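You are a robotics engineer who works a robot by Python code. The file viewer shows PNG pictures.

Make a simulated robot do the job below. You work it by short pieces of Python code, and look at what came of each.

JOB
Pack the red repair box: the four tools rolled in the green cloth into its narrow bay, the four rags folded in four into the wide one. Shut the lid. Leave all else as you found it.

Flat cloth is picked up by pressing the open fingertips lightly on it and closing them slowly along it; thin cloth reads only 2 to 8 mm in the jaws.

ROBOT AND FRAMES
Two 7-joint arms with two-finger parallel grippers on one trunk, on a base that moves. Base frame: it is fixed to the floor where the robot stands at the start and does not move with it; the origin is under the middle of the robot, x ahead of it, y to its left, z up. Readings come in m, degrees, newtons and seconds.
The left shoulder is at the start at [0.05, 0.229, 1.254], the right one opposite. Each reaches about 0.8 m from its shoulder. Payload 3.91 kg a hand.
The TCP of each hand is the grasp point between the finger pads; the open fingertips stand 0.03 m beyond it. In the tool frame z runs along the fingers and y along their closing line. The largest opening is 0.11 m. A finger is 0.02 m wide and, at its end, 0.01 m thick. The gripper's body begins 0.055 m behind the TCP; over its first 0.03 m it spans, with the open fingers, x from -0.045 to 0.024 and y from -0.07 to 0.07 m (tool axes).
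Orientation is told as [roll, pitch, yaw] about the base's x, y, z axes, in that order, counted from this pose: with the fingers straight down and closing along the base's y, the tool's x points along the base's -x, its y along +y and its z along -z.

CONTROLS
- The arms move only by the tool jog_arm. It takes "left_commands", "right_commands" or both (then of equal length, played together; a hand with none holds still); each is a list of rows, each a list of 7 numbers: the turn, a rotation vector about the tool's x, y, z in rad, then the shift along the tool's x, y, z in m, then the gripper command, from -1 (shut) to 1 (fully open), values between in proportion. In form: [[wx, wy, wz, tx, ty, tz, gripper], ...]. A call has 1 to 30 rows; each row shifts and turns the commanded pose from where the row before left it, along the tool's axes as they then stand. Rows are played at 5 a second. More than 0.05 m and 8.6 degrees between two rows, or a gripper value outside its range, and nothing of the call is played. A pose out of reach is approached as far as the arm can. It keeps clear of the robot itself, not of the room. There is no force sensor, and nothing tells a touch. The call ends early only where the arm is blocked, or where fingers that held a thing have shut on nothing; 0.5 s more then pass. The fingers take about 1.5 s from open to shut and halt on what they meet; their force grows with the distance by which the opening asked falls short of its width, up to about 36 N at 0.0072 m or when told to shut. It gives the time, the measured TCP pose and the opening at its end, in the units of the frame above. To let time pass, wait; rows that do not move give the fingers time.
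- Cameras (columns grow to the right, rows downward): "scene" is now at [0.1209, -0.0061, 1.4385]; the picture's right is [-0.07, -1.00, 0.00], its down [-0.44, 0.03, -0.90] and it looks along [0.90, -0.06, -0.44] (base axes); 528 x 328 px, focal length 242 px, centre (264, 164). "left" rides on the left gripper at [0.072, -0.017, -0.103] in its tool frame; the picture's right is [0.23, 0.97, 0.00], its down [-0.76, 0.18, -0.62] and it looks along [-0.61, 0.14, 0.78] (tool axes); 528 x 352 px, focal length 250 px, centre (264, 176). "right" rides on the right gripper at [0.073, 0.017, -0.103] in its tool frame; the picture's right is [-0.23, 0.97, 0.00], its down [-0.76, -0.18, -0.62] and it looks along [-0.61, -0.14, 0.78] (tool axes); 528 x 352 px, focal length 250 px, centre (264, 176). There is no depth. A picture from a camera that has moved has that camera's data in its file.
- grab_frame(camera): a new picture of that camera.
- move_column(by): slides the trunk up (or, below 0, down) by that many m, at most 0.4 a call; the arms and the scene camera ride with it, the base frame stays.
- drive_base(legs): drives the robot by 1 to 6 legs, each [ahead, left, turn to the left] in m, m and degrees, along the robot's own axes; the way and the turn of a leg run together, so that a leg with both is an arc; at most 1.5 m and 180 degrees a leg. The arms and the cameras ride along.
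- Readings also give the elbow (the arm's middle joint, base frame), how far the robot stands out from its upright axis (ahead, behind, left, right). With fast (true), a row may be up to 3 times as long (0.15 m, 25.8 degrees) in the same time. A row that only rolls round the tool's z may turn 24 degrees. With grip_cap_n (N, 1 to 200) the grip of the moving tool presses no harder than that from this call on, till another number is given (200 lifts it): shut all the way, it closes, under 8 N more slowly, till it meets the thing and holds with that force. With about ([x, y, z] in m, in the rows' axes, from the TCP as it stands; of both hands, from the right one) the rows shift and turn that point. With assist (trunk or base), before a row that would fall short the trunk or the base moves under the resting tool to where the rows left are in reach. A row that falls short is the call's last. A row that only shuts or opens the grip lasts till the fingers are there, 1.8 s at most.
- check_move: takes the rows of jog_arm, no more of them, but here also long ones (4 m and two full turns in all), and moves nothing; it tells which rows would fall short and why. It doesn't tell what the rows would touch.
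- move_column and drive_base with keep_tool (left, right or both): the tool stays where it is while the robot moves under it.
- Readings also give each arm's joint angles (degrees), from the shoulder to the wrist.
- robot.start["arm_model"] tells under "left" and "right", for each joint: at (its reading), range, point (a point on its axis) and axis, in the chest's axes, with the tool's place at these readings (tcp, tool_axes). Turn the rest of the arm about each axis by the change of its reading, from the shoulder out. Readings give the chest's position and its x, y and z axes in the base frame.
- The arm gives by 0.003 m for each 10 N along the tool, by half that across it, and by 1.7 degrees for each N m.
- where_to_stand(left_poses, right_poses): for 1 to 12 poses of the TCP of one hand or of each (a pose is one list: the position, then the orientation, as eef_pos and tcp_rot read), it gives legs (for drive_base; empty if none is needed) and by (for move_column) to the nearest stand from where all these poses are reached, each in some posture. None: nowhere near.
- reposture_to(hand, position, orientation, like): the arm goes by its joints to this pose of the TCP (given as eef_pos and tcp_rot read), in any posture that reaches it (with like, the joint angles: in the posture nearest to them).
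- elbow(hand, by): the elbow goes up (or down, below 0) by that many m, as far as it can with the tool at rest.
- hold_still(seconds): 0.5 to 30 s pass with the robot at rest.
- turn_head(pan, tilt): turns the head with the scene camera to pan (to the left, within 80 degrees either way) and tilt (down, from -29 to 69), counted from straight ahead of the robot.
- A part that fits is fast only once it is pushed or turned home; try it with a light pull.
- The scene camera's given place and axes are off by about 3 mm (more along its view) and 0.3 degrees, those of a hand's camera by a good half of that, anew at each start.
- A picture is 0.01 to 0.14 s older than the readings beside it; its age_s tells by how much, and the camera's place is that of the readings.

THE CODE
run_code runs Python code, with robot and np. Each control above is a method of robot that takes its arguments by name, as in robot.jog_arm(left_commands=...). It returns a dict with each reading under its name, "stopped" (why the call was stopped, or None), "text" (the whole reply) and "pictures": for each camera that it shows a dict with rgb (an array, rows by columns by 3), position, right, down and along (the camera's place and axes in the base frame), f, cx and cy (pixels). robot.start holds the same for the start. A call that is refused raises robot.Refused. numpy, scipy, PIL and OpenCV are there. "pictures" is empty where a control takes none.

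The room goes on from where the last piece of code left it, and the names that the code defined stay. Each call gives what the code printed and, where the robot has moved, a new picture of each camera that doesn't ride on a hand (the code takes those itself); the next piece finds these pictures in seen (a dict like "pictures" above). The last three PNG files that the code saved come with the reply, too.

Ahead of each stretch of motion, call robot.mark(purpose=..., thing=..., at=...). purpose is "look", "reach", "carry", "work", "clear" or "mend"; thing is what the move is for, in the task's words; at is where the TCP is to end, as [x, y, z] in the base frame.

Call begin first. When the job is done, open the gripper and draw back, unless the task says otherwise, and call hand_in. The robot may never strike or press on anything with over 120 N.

Request:
begin()

```text
The code runs in /workdir/runs/start0.
clock: 0.0
left_eef_pos: [0.4477, 0.1648, 1.2809]
left_tcp_rot: [0.2, -0.4, 0.1]
left_grip_width: 0.11
left_joint angles: [123.6, 36.2, -96.9, 90.9, -63.0, 102.4, -123.8]
left_elbow: [0.2701, 0.3958, 1.397]
right_eef_pos: [0.2528, -0.1416, 1.3266]
right_tcp_rot: [0.0, 0.0, -0.4]
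right_grip_width: 0.11
right_joint angles: [116.2, 38.0, -60.0, 119.3, -45.2, 115.3, -81.9]
right_elbow: [0.2739, -0.4061, 1.3762]
trunk travel left (down, up): [-0.474, 0.029]
robot x, y, heading: [-0.0003, 0.0023, 0.0]
stands out: [0.49, 0.3, 0.46, 0.47]
chest position: [0.0001, -0.0001, 1.2544]
chest axes: [[1.0, 0.0, 0.0], [0.0, 1.0, 0.0], [0.0, 0.0, 1.0]]
head pan, tilt: [-3.8, 26.2]
at 0 s; pictures: scene
```

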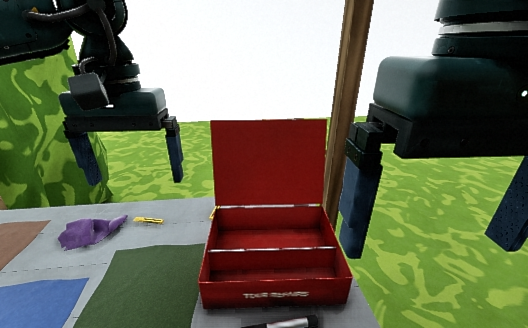

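```python
import json
from PIL import Image
s=robot.start
for k,v in s.items():
    if k not in('pictures',): print(k, v if k!='text' else '')
def save(p,name,sc=2):
    im=Image.fromarray(p['rgb']); im=im.resize((im.width*sc,im.height*sc),Image.LANCZOS); im.save(name)
for c in ['left','right']:
    r=robot.grab_frame(camera=c)
    p=r['pictures'][c]
    print({k:v for k,v in p.items() if k!='rgb'})
    save(p,c+'.png')
```

```text
stopped None
text 
clock 0.0
left_eef_pos [0.4477, 0.1648, 1.2809]
left_tcp_rot [0.2, -0.4, 0.1]
left_grip_width 0.11
left_joint angles [123.6, 36.2, -96.9, 90.9, -63.0, 102.4, -123.8]
left_elbow [0.2701, 0.3958, 1.397]
right_eef_pos [0.2528, -0.1416, 1.3266]
right_tcp_rot [0.0, 0.0, -0.4]
right_grip_width 0.11
right_joint angles [116.2, 38.0, -60.0, 119.3, -45.2, 115.3, -81.9]
right_elbow [0.2739, -0.4061, 1.3762]
trunk travel left (down, up) [-0.474, 0.029]
robot x, y, heading [-0.0003, 0.0023, 0.0]
stands out [0.49, 0.3, 0.46, 0.47]
chest position [0.0001, -0.0001, 1.2544]
chest axes [[1.0, 0.0, 0.0], [0.0, 1.0, 0.0], [0.0, 0.0, 1.0]]
head pan, tilt [-3.8, 26.2]
arm_model {'left': {'at': [123.56, 36.17, -96.95, 90.95, -63.0, 102.4, -123.79], 'range': [[-66.0, 170.0], [-23.0, 147.0], [-147.0, 147.0], [2.0, 144.0], [-164.0, 164.0], [-115.0, 115.0], [-172.0, 172.0]], 'point': [[0.05, 0.1646, 0.0], [0.05, 0.229, 0.0], [0.1126, 0.2839, 0.0415], [0.2696, 0.3959, 0.1428], [0.3355, 0.3296, 0.1725], [0.4464, 0.1642, 0.2165], [0.4468, 0.1644, 0.1615]], 'axis': [[0.0, -1.0, 0.0], [-0.5528, 0.0, 0.8333], [-0.6727, -0.5902, -0.4463], [0.4892, 0.0977, -0.8667], [-0.5439, 0.811, -0.2156], [0.8296, 0.5584, 0.0074], [-0.0066, -0.0033, 1.0]], 'slides': [False, False, False, False, False, False, False], 'tcp': [0.4477, 0.1648, 0.0265], 'tool_axes': [[-1.0, -0.0026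, -0.0067], [-0.0026, 1.0, 0.0033], [0.0066, 0.0033, -1.0]]}, 'right': {'at': [116.17, 38.05, -59.96, 119.31, -45.17, 115.27, -81.91], 'range': [[-66.0, 170.0], [-23.0, 147.0], [-147.0, 147.0], [2.0, 144.0], [-164.0, 164.0], [-115.0, 115.0], [-172.0, 172.0]], 'point': [[0.05, -0.1646, 0.0], [0.05, -0.229, 0.0], [0.1157, -0.2863, 0.0323], [0.2742, -0.4064, 0.1214], [0.2775, -0.3245, 0.1751], [0.2528, -0.1417, 0.2622], [0.2529, -0.1416, 0.2072]], 'axis': [[0.0, -1.0, 0.0], [0.4411, 0.0, -0.8975], [0.7067, -0.6163, 0.3474], [-0.6587, -0.3942, 0.6409], [-0.1209, 0.8962, 0.4269], [-0.9911, -0.1334, -0.0006], [0.0005, 0.0002, -1.0]], 'slides': [False, False, False, False, False, False, False], 'tcp': [0.2529, -0.1416, 0.0722], 'tool_axes': [[-1.0, 0.0074, -0.0005], [0.0074, 1.0, 0.0002], [0.0005, 0.0002, -1.0]]}}
{'position': array([0.3731, 0.1468, 1.3835]), 'right': array([-0.2292,  0.9734,  0.0028]), 'down': array([0.7567, 0.1764, 0.6295]), 'along': array([ 0.6123,  0.1464, -0.7769]), 'f': 249.6, 'cx': 264.0, 'cy': 176.0, 'age_s': 0.015}
{'position': array([ 0.179 , -0.1247,  1.4303]), 'right': array([0.2348, 0.972 , 0.002 ]), 'down': array([ 0.7594, -0.1847,  0.6239]), 'along': array([ 0.6068, -0.145 , -0.7816]), 'f': 249.6, 'cx': 264.0, 'cy': 176.0, 'age_s': 0.015}
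at 0 s; pictures: left.png, right.png
```

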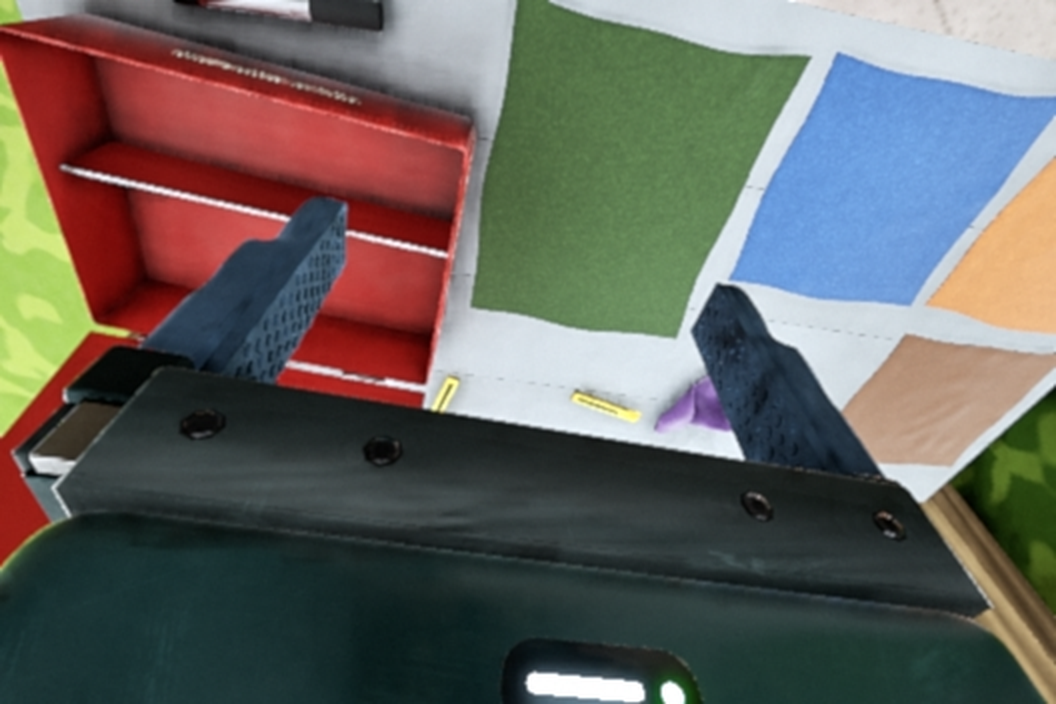

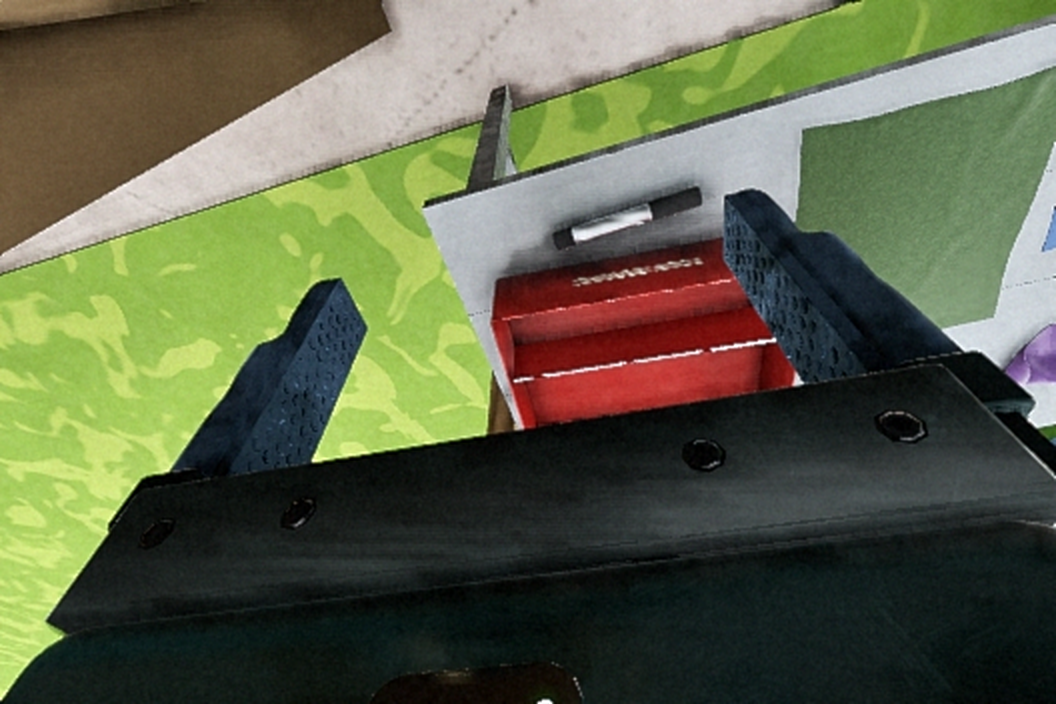

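```python
P0={'scene':s['pictures']['scene']}
for c in ['left','right']:
    P0[c]=robot.grab_frame(camera=c)['pictures'][c]
robot.mark(purpose="look",thing="table with rags, cloth and tools",at=[0.4477,0.1648,1.2809])
r=robot.turn_head(pan=30,tilt=45)
print(r['text'])
p=robot.grab_frame(camera='scene')['pictures']['scene']; P1=p
print({k:v for k,v in p.items() if k!='rgb'})
save(p,'scene.png',3)
```

```text
clock: 1.4
left_eef_pos: [0.4477, 0.1648, 1.2808]
left_tcp_rot: [0.2, -0.4, 0.2]
left_grip_width: 0.11
left_joint angles: [123.6, 36.2, -97.0, 90.9, -63.0, 102.4, -123.8]
left_elbow: [0.2701, 0.3958, 1.397]
right_eef_pos: [0.2528, -0.1416, 1.3266]
right_tcp_rot: [0.0, 0.0, -0.4]
right_grip_width: 0.11
right_joint angles: [116.2, 38.1, -60.0, 119.3, -45.2, 115.3, -81.9]
right_elbow: [0.2739, -0.4061, 1.3762]
trunk travel left (down, up): [-0.474, 0.029]
robot x, y, heading: [-0.0003, 0.0023, 0.0]
stands out: [0.49, 0.3, 0.46, 0.47]
chest position: [0.0001, -0.0001, 1.2544]
chest axes: [[1.0, 0.0, 0.0], [0.0, 1.0, 0.0], [0.0, 0.0, 1.0]]
head pan, tilt: [30.1, 45.0]
{'position': array([0.0997, 0.0408, 1.4099]), 'right': array([ 0.5008, -0.8655,  0.    ]), 'down': array([-0.6116, -0.3539, -0.7076]), 'along': array([ 0.6124,  0.3544, -0.7066]), 'f': 241.7, 'cx': 264.0, 'cy': 164.0, 'age_s': 0.038}
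at 1 s; pictures: scene, scene.png
```

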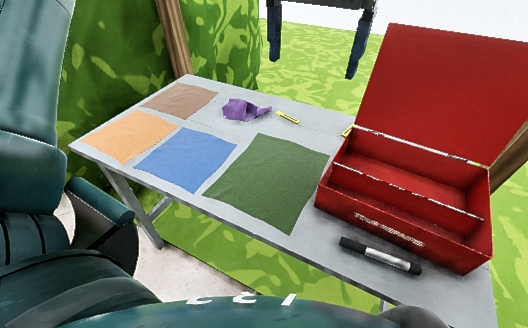

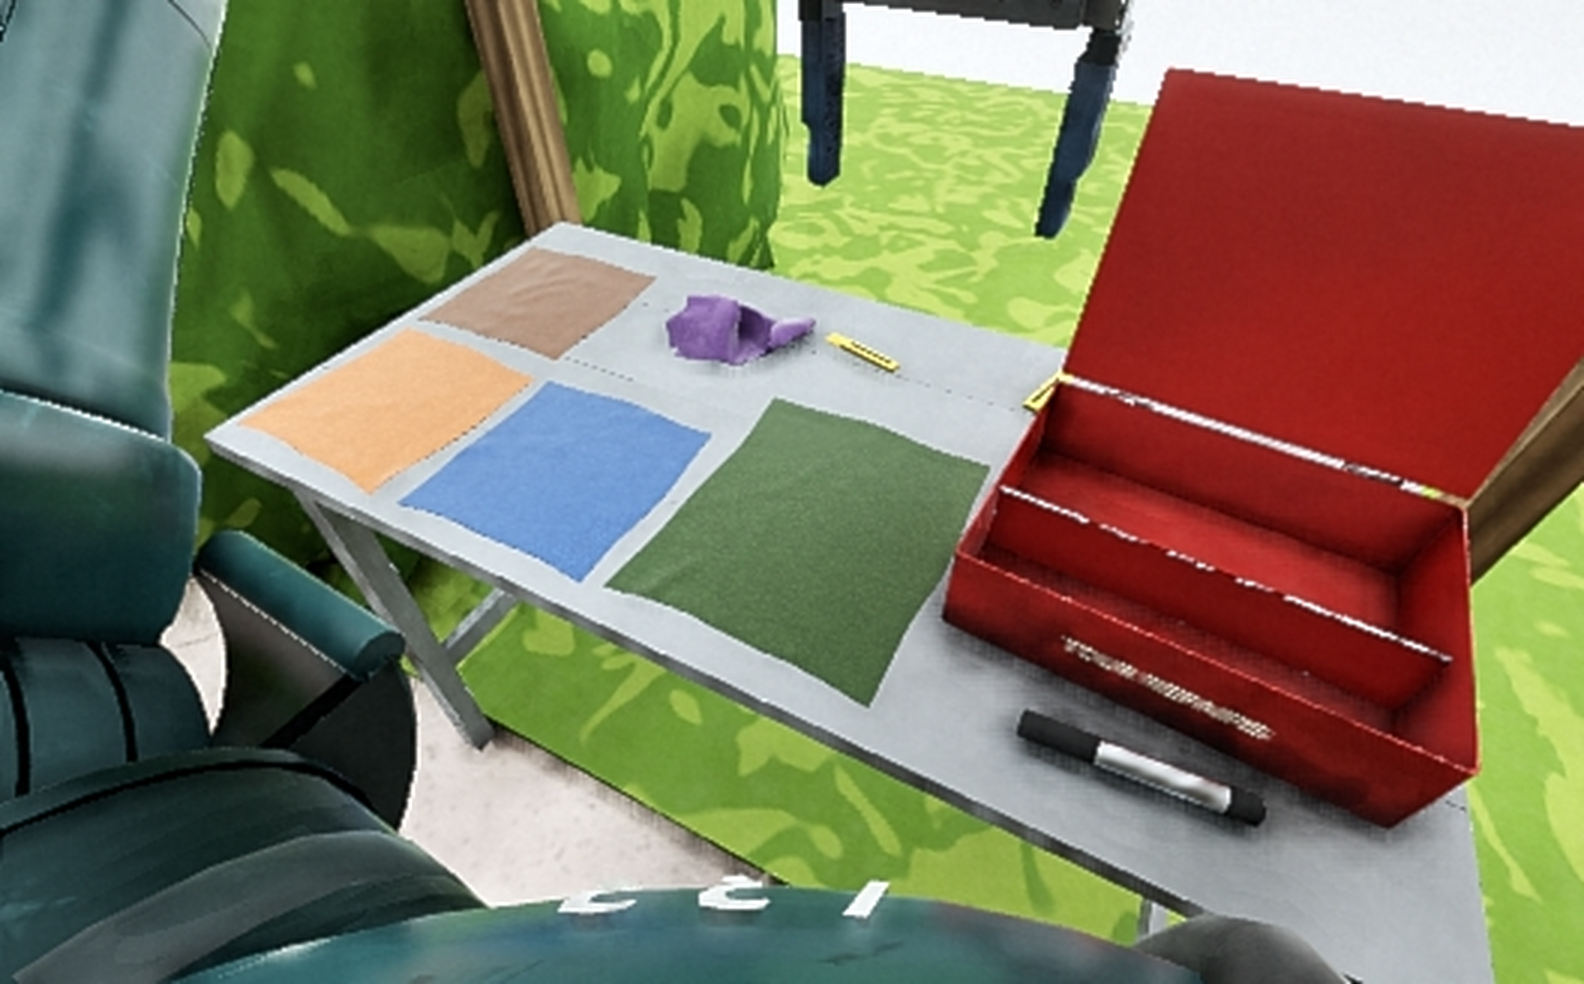

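```python
def ray(p,u,v,sc=1):
    u=(u+0.5)/sc-0.5 if sc!=1 else u; v=(v+0.5)/sc-0.5 if sc!=1 else v
    d=np.array(p['along'])+np.array(p['right'])*(u+0.5-p['cx'])/p['f']+np.array(p['down'])*(v+0.5-p['cy'])/p['f']
    return np.array(p['position'],float),d/np.linalg.norm(d)
def tri(*rs):
    A=np.zeros((3,3));b=np.zeros(3)
    for o,d in rs:
        M=np.eye(3)-np.outer(d,d);A+=M;b+=M@o
    x=np.linalg.solve(A,b)
    return x.round(4),[round(float(np.linalg.norm(np.cross(x-o,d))),4) for o,d in rs]
def onz(p,u,v,z,sc=1):
    o,d=ray(p,u,v,sc); return (o+d*(z-o[2])/d[2]).round(4)
def proj(p,X):
    d=np.array(X,float)-p['position']; z=d@p['along']
    return np.array([p['cx']+p['f']*(d@p['right'])/z-0.5,p['cy']+p['f']*(d@p['down'])/z-0.5])
L=P0['left'];R=P0['right'];S0=P0['scene']
print('green FR',tri(ray(L,472,305,2),ray(P1,990,466,3)))
print('green FL',tri(ray(L,676,337,2),ray(P1,775,398,3),ray(R,994,318,2)))
print('green NL',tri(ray(L,811,57,2),ray(P1,605,586,3)))
print('green NR',tri(ray(R,802,128,2),ray(P1,868,707,3)))
print('blue NR',tri(ray(L,838,52,2),ray(P1,581,582,3)))
print('blue FR',tri(ray(L,730,279,2),ray(P1,711,434,3)))
print('blue FL',tri(ray(L,911,304,2),ray(P1,549,382,3)))
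print('box top NL',tri(ray(L,470,148,2),ray(P1,958,552,3),ray(S0,199,281)))
print('box top NR',tri(ray(R,497,320,2),ray(P1,1478,771,3),ray(S0,352,277)))
print('box div L',tri(ray(L,447,255,2),ray(P1,1000,488,3),ray(S0,209,251)))
print('box div R',tri(ray(L,62,167,2),ray(P1,1450,660,3),ray(S0,336,248),ray(R,514,381,2)))
print('box top FL',tri(ray(L,425,388,2),ray(P1,1060,378,3),ray(S0,216,206)))
print('box top FR',tri(ray(L,95,322,2),ray(P1,1466,503,3),ray(S0,323,204)))
print('lid top L',tri(ray(P1,1170,69,3),ray(S0,211,120)))
Image.fromarray(S0['rgb']).crop((120,100,420,328)).resize((1500,1140),Image.LANCZOS).save('a.png')
```

```text
green FR (array([0.7501, 0.1559, 0.832 ]), [0.0057, 0.0057])
green FL (array([0.7382, 0.4394, 0.8332]), [0.0067, 0.0045, 0.0036])
green NL (array([0.3912, 0.4284, 0.8331]), [0.0037, 0.0037])
green NR (array([0.4002, 0.1389, 0.8393]), [0.0004, 0.0004])
blue NR (array([0.3814, 0.4497, 0.8365]), [0.0033, 0.0033])
blue FR (array([0.6297, 0.4646, 0.8408]), [0.0044, 0.0044])
blue FL (array([0.6069, 0.704 , 0.8463]), [0.0053, 0.0053])
box top NL (array([0.5208, 0.1236, 0.9321]), [0.0075, 0.0042, 0.0036])
box top NR (array([ 0.4903, -0.235 ,  0.9598]), [0.0006, 0.0005, 0.001])
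box div L (array([0.6445, 0.1192, 0.9032]), [0.0043, 0.0021, 0.0025])
box div R (array([ 0.638 , -0.2553,  0.8986]), [0.005, 0.005, 0.0012, 0.0015])
box top FL (array([0.8269, 0.1164, 0.9247]), [0.0062, 0.0029, 0.0041])
box top FR (array([ 0.8138, -0.2624,  0.9247]), [0.0097, 0.0053, 0.0045])
lid top L (array([0.8758, 0.1096, 1.2245]), [0.0003, 0.0003])
at 1 s; pictures: a.png
```

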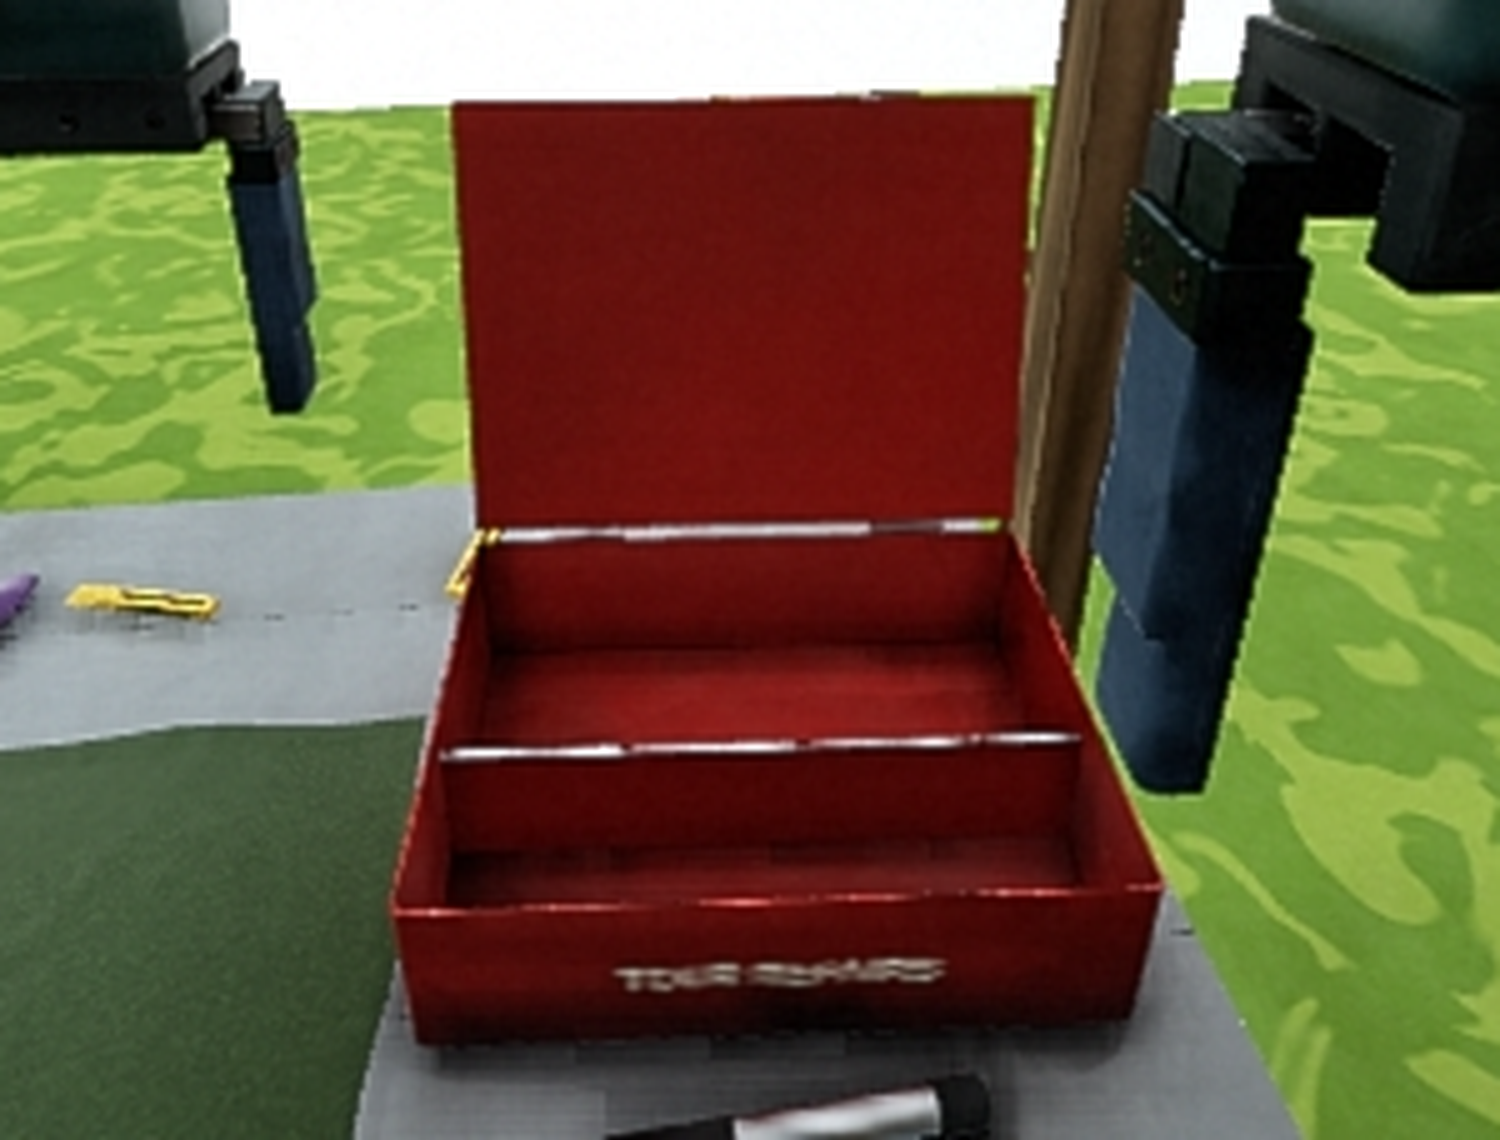

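```python
import cv2
from PIL import ImageDraw
def ortho(p,z,xr,yr,res=0.001,name=None,grid=0.05):
    xs=np.arange(xr[1],xr[0],-res); ys=np.arange(yr[1],yr[0],-res)
    X,Y=np.meshgrid(xs,ys,indexing='ij')
    D=np.stack([X,Y,np.full_like(X,z)],-1)-np.array(p['position'])
    Z=D@np.array(p['along']); Z=np.where(Z>1e-3,Z,np.nan)
    U=p['cx']+p['f']*(D@np.array(p['right']))/Z-0.5; V=p['cy']+p['f']*(D@np.array(p['down']))/Z-0.5
    im=cv2.remap(np.ascontiguousarray(p['rgb']),np.nan_to_num(U,nan=-9).astype('f4'),np.nan_to_num(V,nan=-9).astype('f4'),cv2.INTER_CUBIC)
    if name:
        I=Image.fromarray(im).convert('RGBA'); ov=Image.new('RGBA',I.size,(0,0,0,0)); d=ImageDraw.Draw(ov)
        if grid:
            for x in np.arange(np.ceil(xr[0]/grid)*grid,xr[1],grid):
                r=(xr[1]-x)/res; d.line([(0,r),(I.width,r)],fill=(255,255,0,70)); d.text((2,r),'%.2f'%x,fill=(255,0,255,255))
            for y in np.arange(np.ceil(yr[0]/grid)*grid,yr[1],grid):
                c=(yr[1]-y)/res; d.line([(c,0),(c,I.height)],fill=(255,255,0,70)); d.text((c+2,2),'%.2f'%y,fill=(255,0,255,255))
        Image.alpha_composite(I,ov).convert('RGB').save(name)
    return im
ortho(P1,0.835,(0.25,1.25),(-0.4,1.15),name='a.png')
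ortho(L,0.835,(0.25,1.25),(-0.4,1.15),name='b.png')
ortho(S0,0.835,(0.25,1.25),(-0.4,1.15),name='c.png');
```

```text
at 1 s; pictures: a.png, b.png, c.png
```

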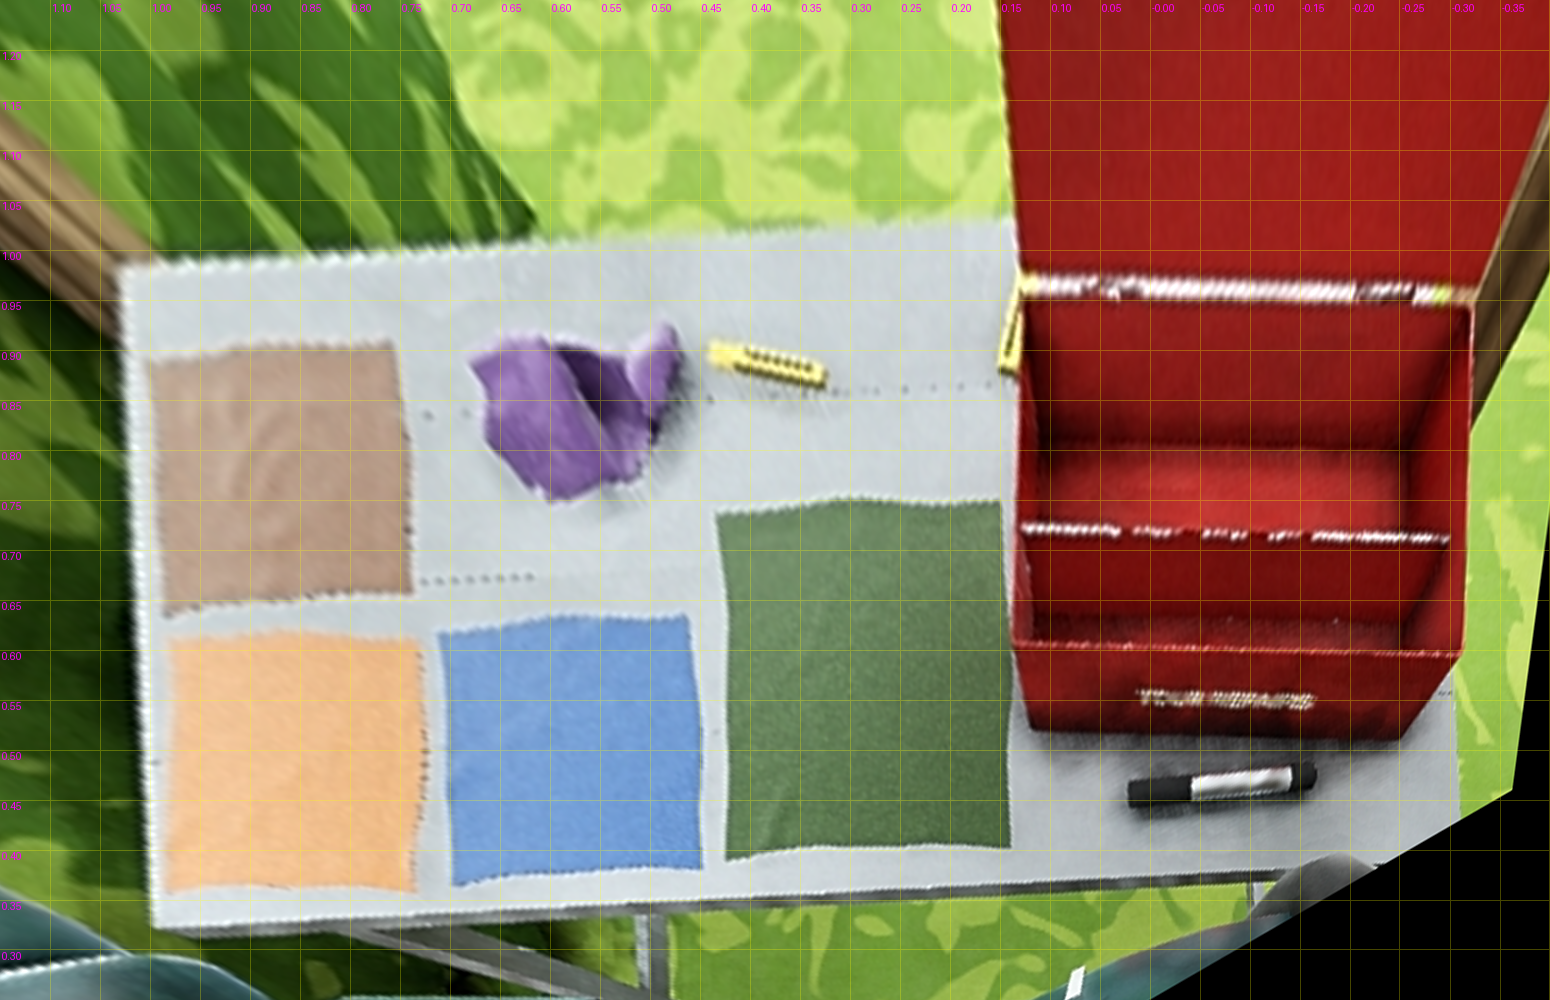

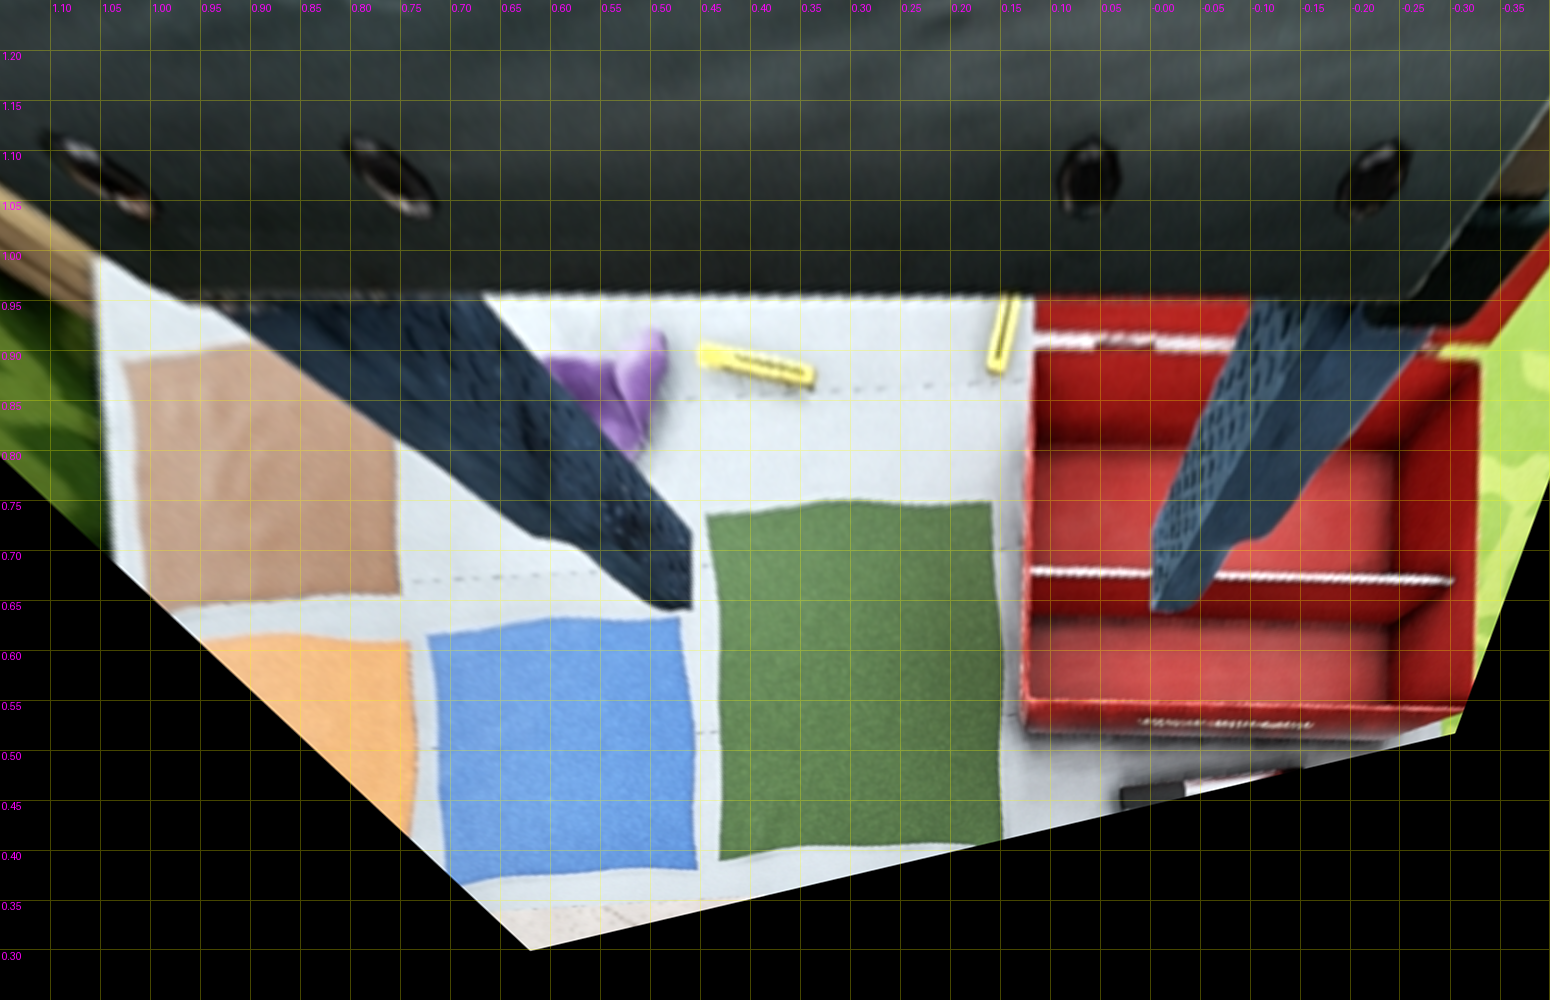

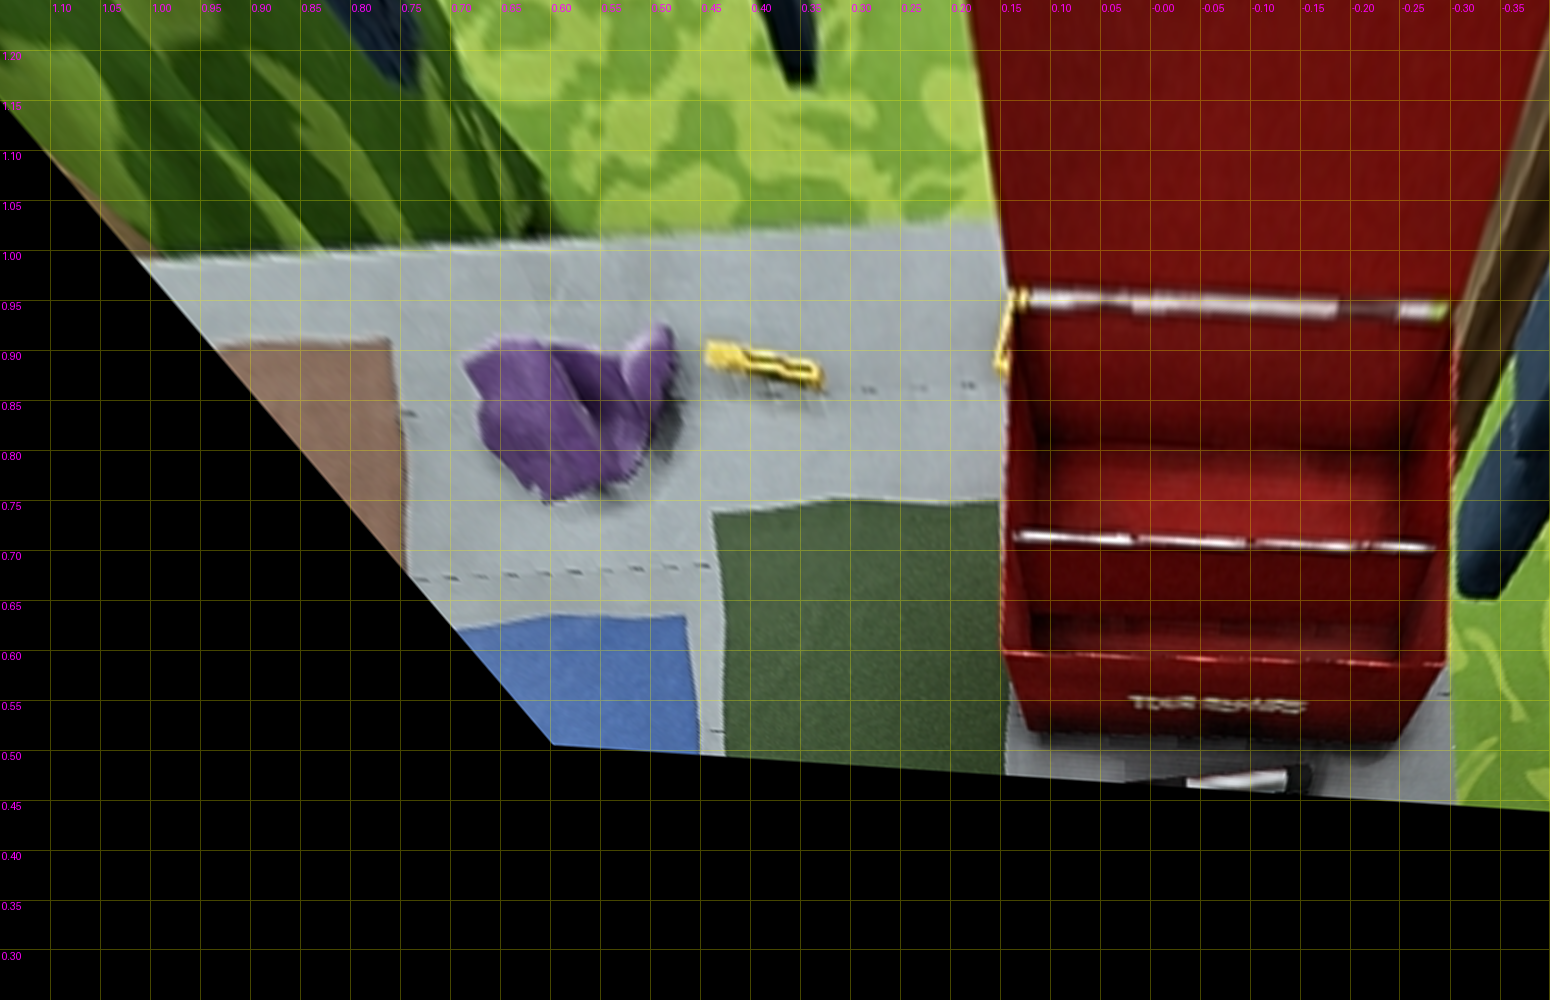

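```python
from scipy.spatial.transform import Rotation as Rot, Slerp
R0=np.diag([-1.,1,-1])
def Rm(rpy): return Rot.from_euler('xyz',rpy,degrees=True).as_matrix()@R0
def rpy(Rt): return Rot.from_matrix(Rt@R0).as_euler('xyz',degrees=True).round(2)
def Rax(ax,a): return Rot.from_euler(ax,a,degrees=True).as_matrix()
for nm,lp in [('cutA',[[0.885,0.385,0.865,0,0,-90]]),('cutA2',[[0.885,0.385,0.865,0,0,90]]),('cutB',[[0.92,0.145,0.865,0,0,0]]),('cutB tilt',[[0.92,0.145,0.865,0,-35,0]]),('brown far',[[0.89,0.98,0.865,0,0,0]])]:
    try:
        r=robot.where_to_stand(left_poses=lp); print(nm,r['text'])
    except Exception as e: print(nm,e)
print(onz(P1,330,700,0.0,3),onz(P1,330,700,0.3,3),onz(P1,485,745,0.0,3),onz(P1,1160,930,0.0,3))
print(onz(R,500,90,0.0,2))
```

```text
cutA legs: [[0.15, 0.225, 0.0], [0.0, 0.0, -60.0]]
by: -0.2
cutA2 legs: [[0.15, 0.225, 0.0], [0.0, 0.0, -60.0]]
by: -0.2
cutB legs: [[0.15, 0.075, 0.0], [0.0, 0.0, -60.0]]
by: -0.2
cutB tilt legs: [[0.15, 0.0, 0.0], [0.0, 0.0, -30.0]]
by: -0.2
brown far legs: None
by: None
[0.2822 1.2856 0.    ] [0.2434 1.0207 0.3   ] [0.3759 0.9224 0.    ] [ 0.7174 -0.3314  0.    ]
[ 0.432 -0.256  0.   ]
at 1 s; pictures: scene
```

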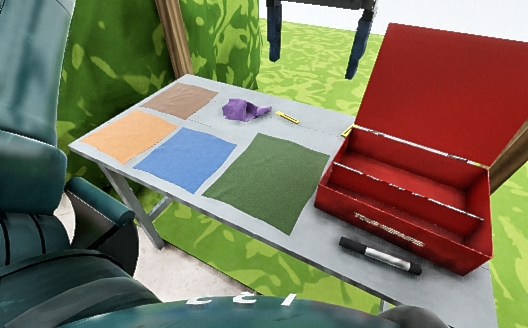

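```python
AM=robot.start['arm_model']
def fk(side,q,full=False):
    m=AM[side]; T=np.eye(4); pts=[];axs=[]
    for i in range(7):
        a=np.array(m['axis'][i]);a=a/np.linalg.norm(a);p=np.array(m['point'][i])
        pts.append(T[:3,:3]@p+T[:3,3]);axs.append(T[:3,:3]@a)
        Rr=Rot.from_rotvec(a*np.radians(q[i]-m['at'][i])).as_matrix()
        A=np.eye(4);A[:3,:3]=Rr;A[:3,3]=p-Rr@p;T=T@A
    pos=T[:3,:3]@np.array(m['tcp'])+T[:3,3]; Rt=T[:3,:3]@np.array(m['tool_axes']).T
    return (pos,Rt,np.array(pts),np.array(axs)) if full else (pos,Rt)
q0=[0]*7
for sd in ['left','right']:
    a=fk(sd,q0,True); print(a[0].round(3),a[1].round(2),a[2].round(3),a[3].round(2),sep='\n')
for x in [0.6,0.7,0.75,0.8,0.85,0.9]:
    r=robot.where_to_stand(left_poses=[[x,0.5,0.865,0,0,0]],right_poses=[[x,0.1,0.865,0,0,0]]); print(x,r['legs'],r['by'])
for y in [0.6,0.7,0.8,0.9,1.0]:
  for x in [0.5,0.65,0.8,0.89]:
    r=robot.where_to_stand(left_poses=[[x,y,0.865,0,0,0]]); print(x,y,r['legs'],r['by'])
```

```text
[ 0.05   0.229 -0.8  ]
[[-1.  0. -0.]
 [ 0.  1. -0.]
 [-0.  0. -1.]]
[[ 0.05   0.165  0.   ]
 [ 0.05   0.229  0.   ]
 [ 0.05   0.229 -0.093]
 [ 0.07   0.229 -0.31 ]
 [ 0.05   0.229 -0.406]
 [ 0.05   0.229 -0.61 ]
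 [ 0.05   0.229 -0.665]]
[[ 0. -1.  0.]
 [ 1.  0. -0.]
 [-0. -0.  1.]
 [-0. -1.  0.]
 [ 0.  0.  1.]
 [-0. -1.  0.]
 [ 0.  0.  1.]]
[ 0.05  -0.229 -0.8  ]
[[-1. -0. -0.]
 [-0.  1.  0.]
 [ 0.  0. -1.]]
[[ 0.05  -0.165  0.   ]
 [ 0.05  -0.229  0.   ]
 [ 0.05  -0.229 -0.093]
 [ 0.07  -0.229 -0.31 ]
 [ 0.05  -0.229 -0.406]
 [ 0.05  -0.229 -0.61 ]
 [ 0.05  -0.229 -0.665]]
[[ 0. -1.  0.]
 [-1.  0. -0.]
 [ 0.  0. -1.]
 [ 0. -1. -0.]
 [ 0.  0. -1.]
 [ 0. -1. -0.]
 [-0.  0. -1.]]
0.6 [[0.15, 0.15, 0.0]] 0.0
0.7 [[0.15, 0.225, 0.0]] -0.2
0.75 [[0.15, 0.225, 0.0]] -0.2
0.8 None None
0.85 None None
0.9 None None
0.5 0.6 [[0.075, 0.075, 0.0]] -0.1
0.65 0.6 [[0.15, 0.225, 0.0]] -0.1
0.8 0.6 [[0.15, 0.225, 0.0], [0.0, 0.0, -30.0]] -0.2
0.89 0.6 None None
0.5 0.7 [[0.15, 0.15, 0.0]] 0.0
0.65 0.7 [[0.15, 0.225, 0.0], [0.0, 0.0, -15.0]] -0.1
0.8 0.7 [[0.075, 0.6, 0.0], [0.0, 0.0, -60.0]] -0.2
0.89 0.7 None None
0.5 0.8 [[0.15, 0.225, 0.0]] -0.1
0.65 0.8 [[0.075, 0.45, 0.0], [0.0, 0.0, -15.0]] -0.2
0.8 0.8 [[0.075, 0.675, 0.0], [0.0, 0.0, -60.0]] -0.2
0.89 0.8 None None
0.5 0.9 [[0.075, 0.375, 0.0]] -0.1
0.65 0.9 [[0.075, 0.6, 0.0], [0.0, 0.0, -15.0]] -0.1
0.8 0.9 [[0.075, 0.75, 0.0], [0.0, 0.0, -60.0]] -0.2
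0.89 0.9 None None
0.5 1.0 [[0.075, 0.525, 0.0]] 0.0
0.65 1.0 [[0.075, 0.675, 0.0], [0.0, 0.0, -15.0]] -0.1
0.8 1.0 [[0.075, 0.75, 0.0], [0.0, 0.0, -60.0]] -0.2
0.89 1.0 None None
at 1 s; pictures: scene
```

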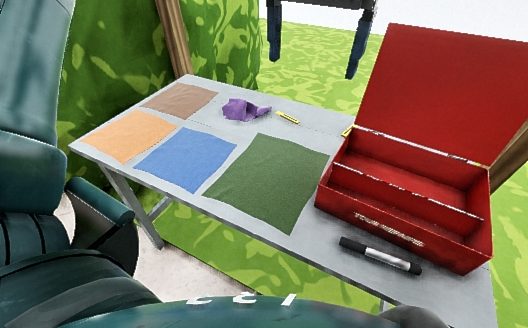

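```python
ortho(R,0.0,(-0.8,2.2),(-2.0,1.5),res=0.003,name='a.png',grid=0.25)
ortho(P1,0.0,(-0.5,3.0),(-1.5,2.5),res=0.003,name='b.png',grid=0.25);
Image.fromarray(P1['rgb']).crop((200,80,528,200)).resize((1640,600),Image.BICUBIC).save('c.png')
```

```text
at 1 s; pictures: a.png, b.png, c.png
```

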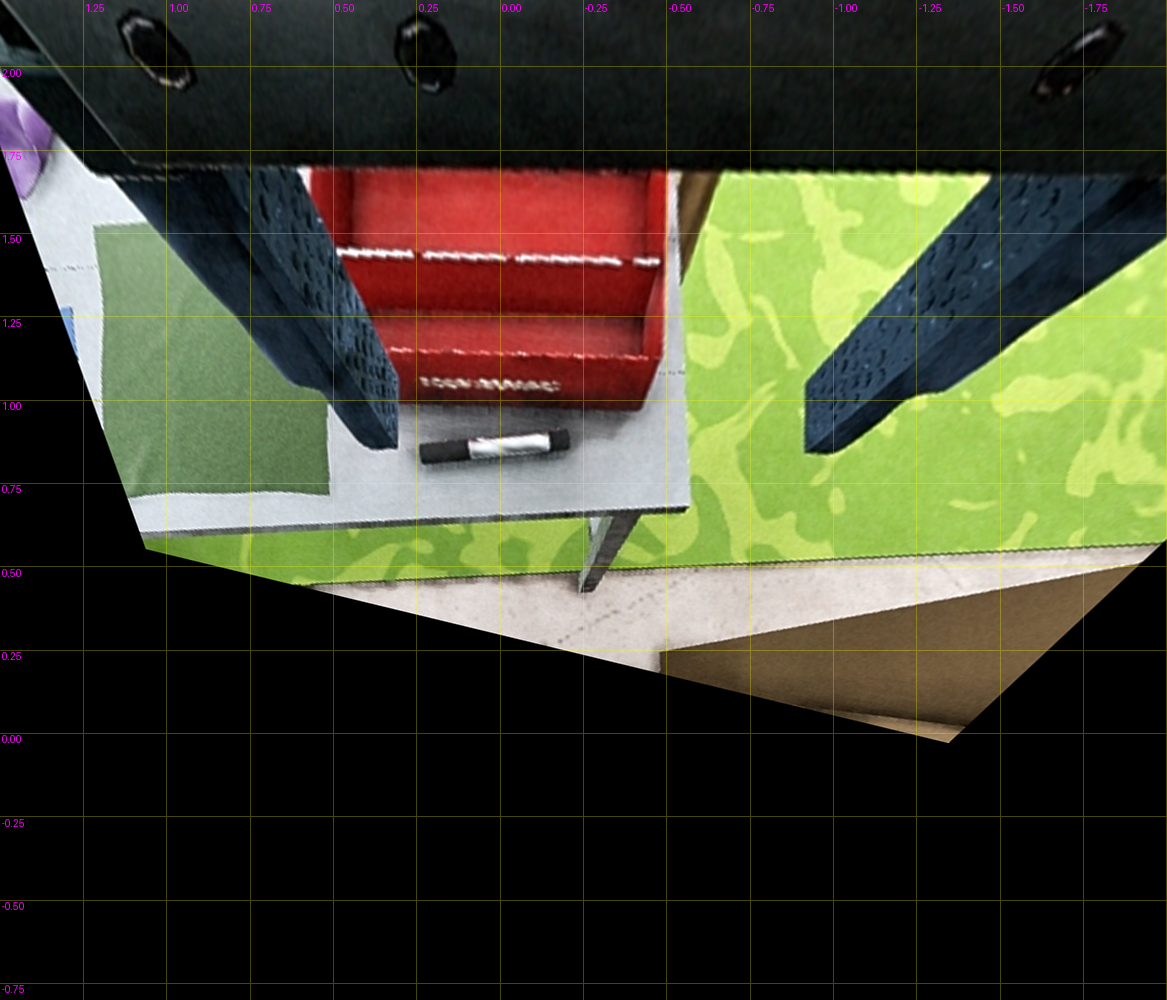

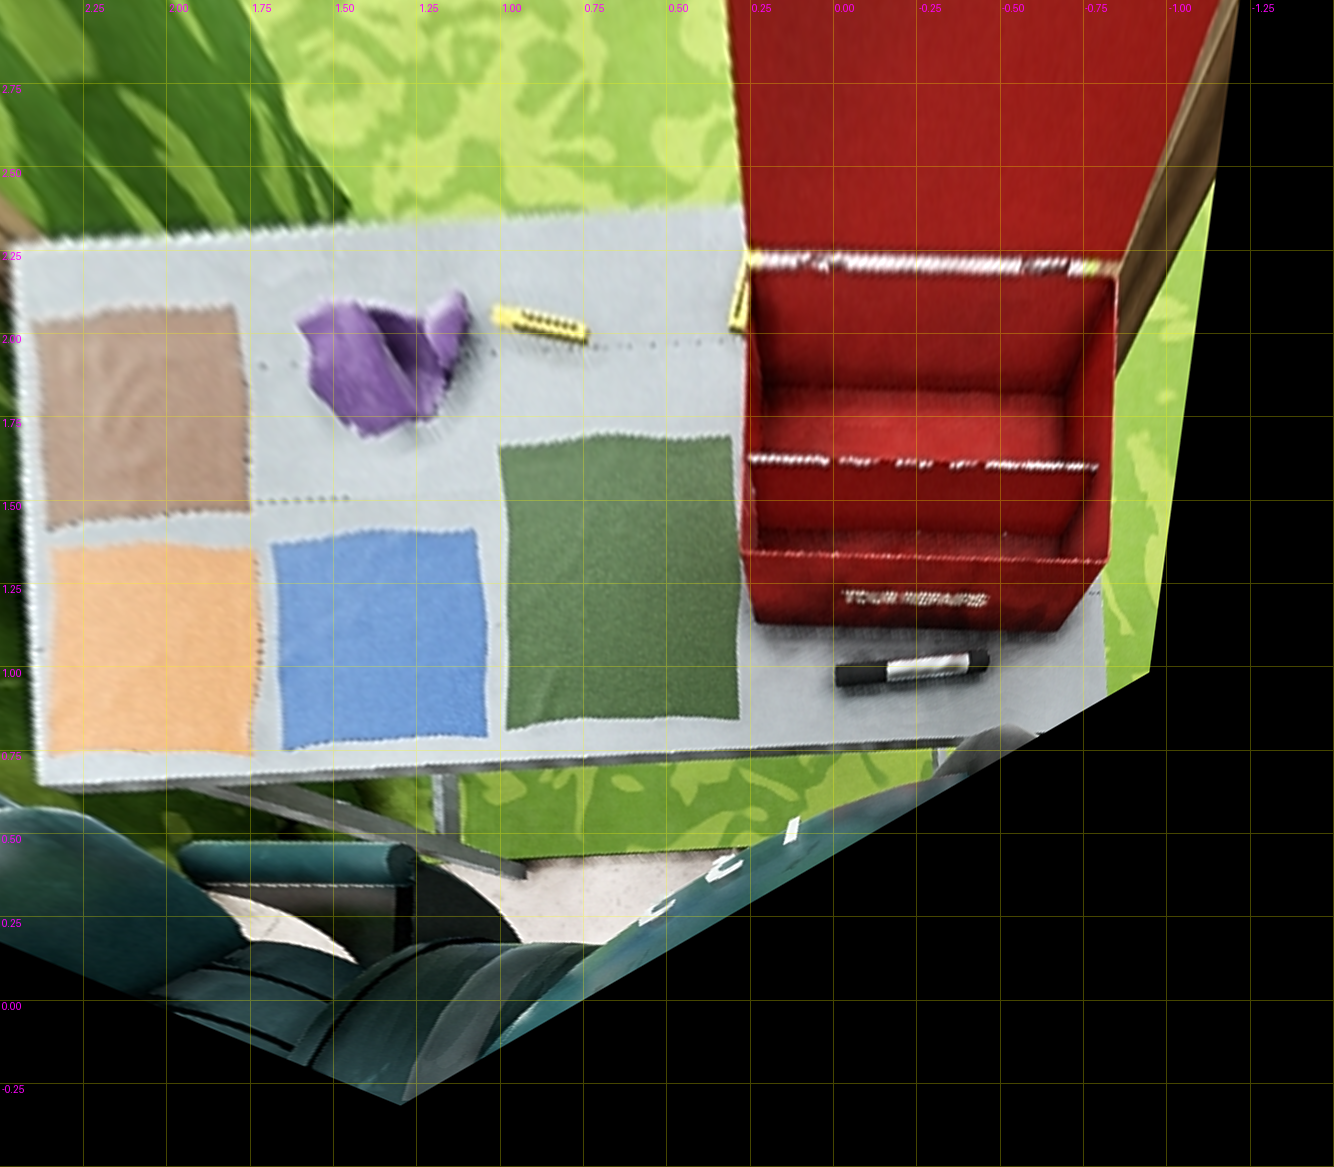

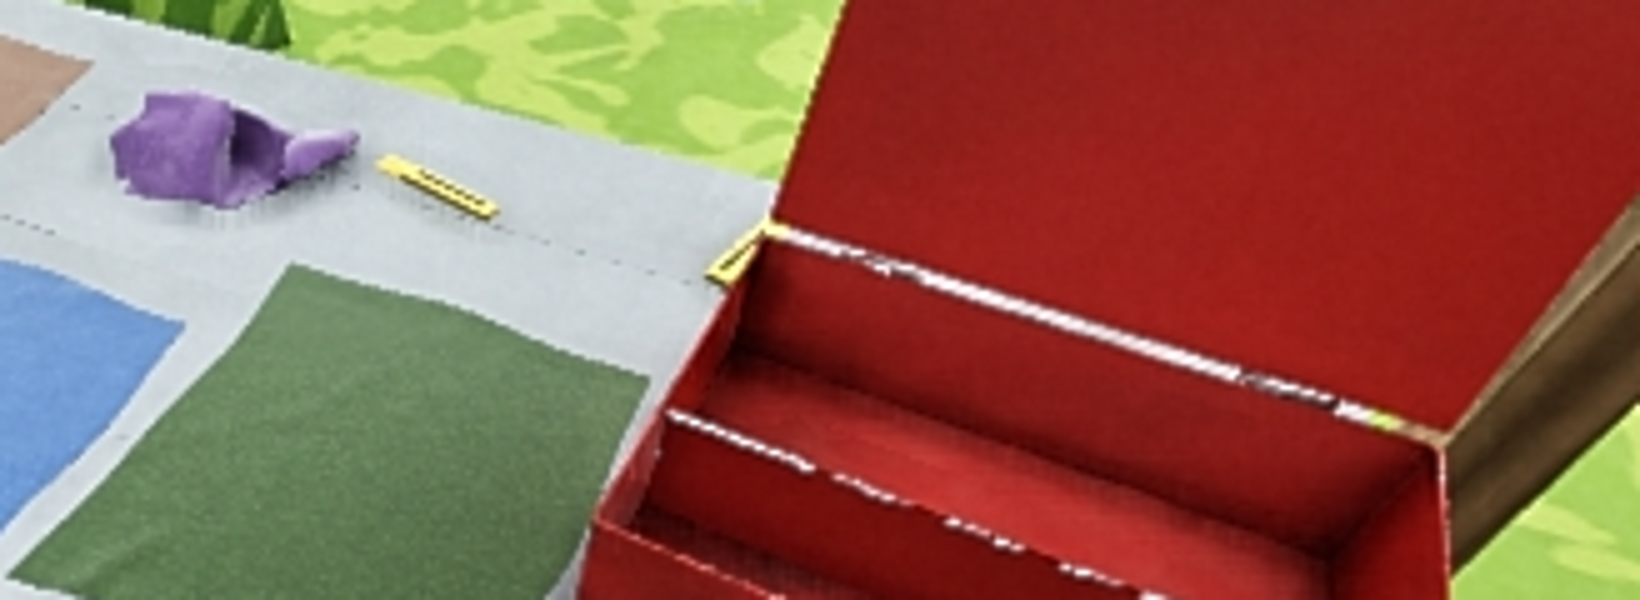

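```python
robot.mark(purpose="look",thing="fourth tool and room on the right",at=[0.4477,0.1648,1.2809])
r=robot.turn_head(pan=-65,tilt=45)
P2=robot.grab_frame(camera='scene')['pictures']['scene']
save(P2,'a.png',3)
```

```text
at 4 s; pictures: scene, a.png
```

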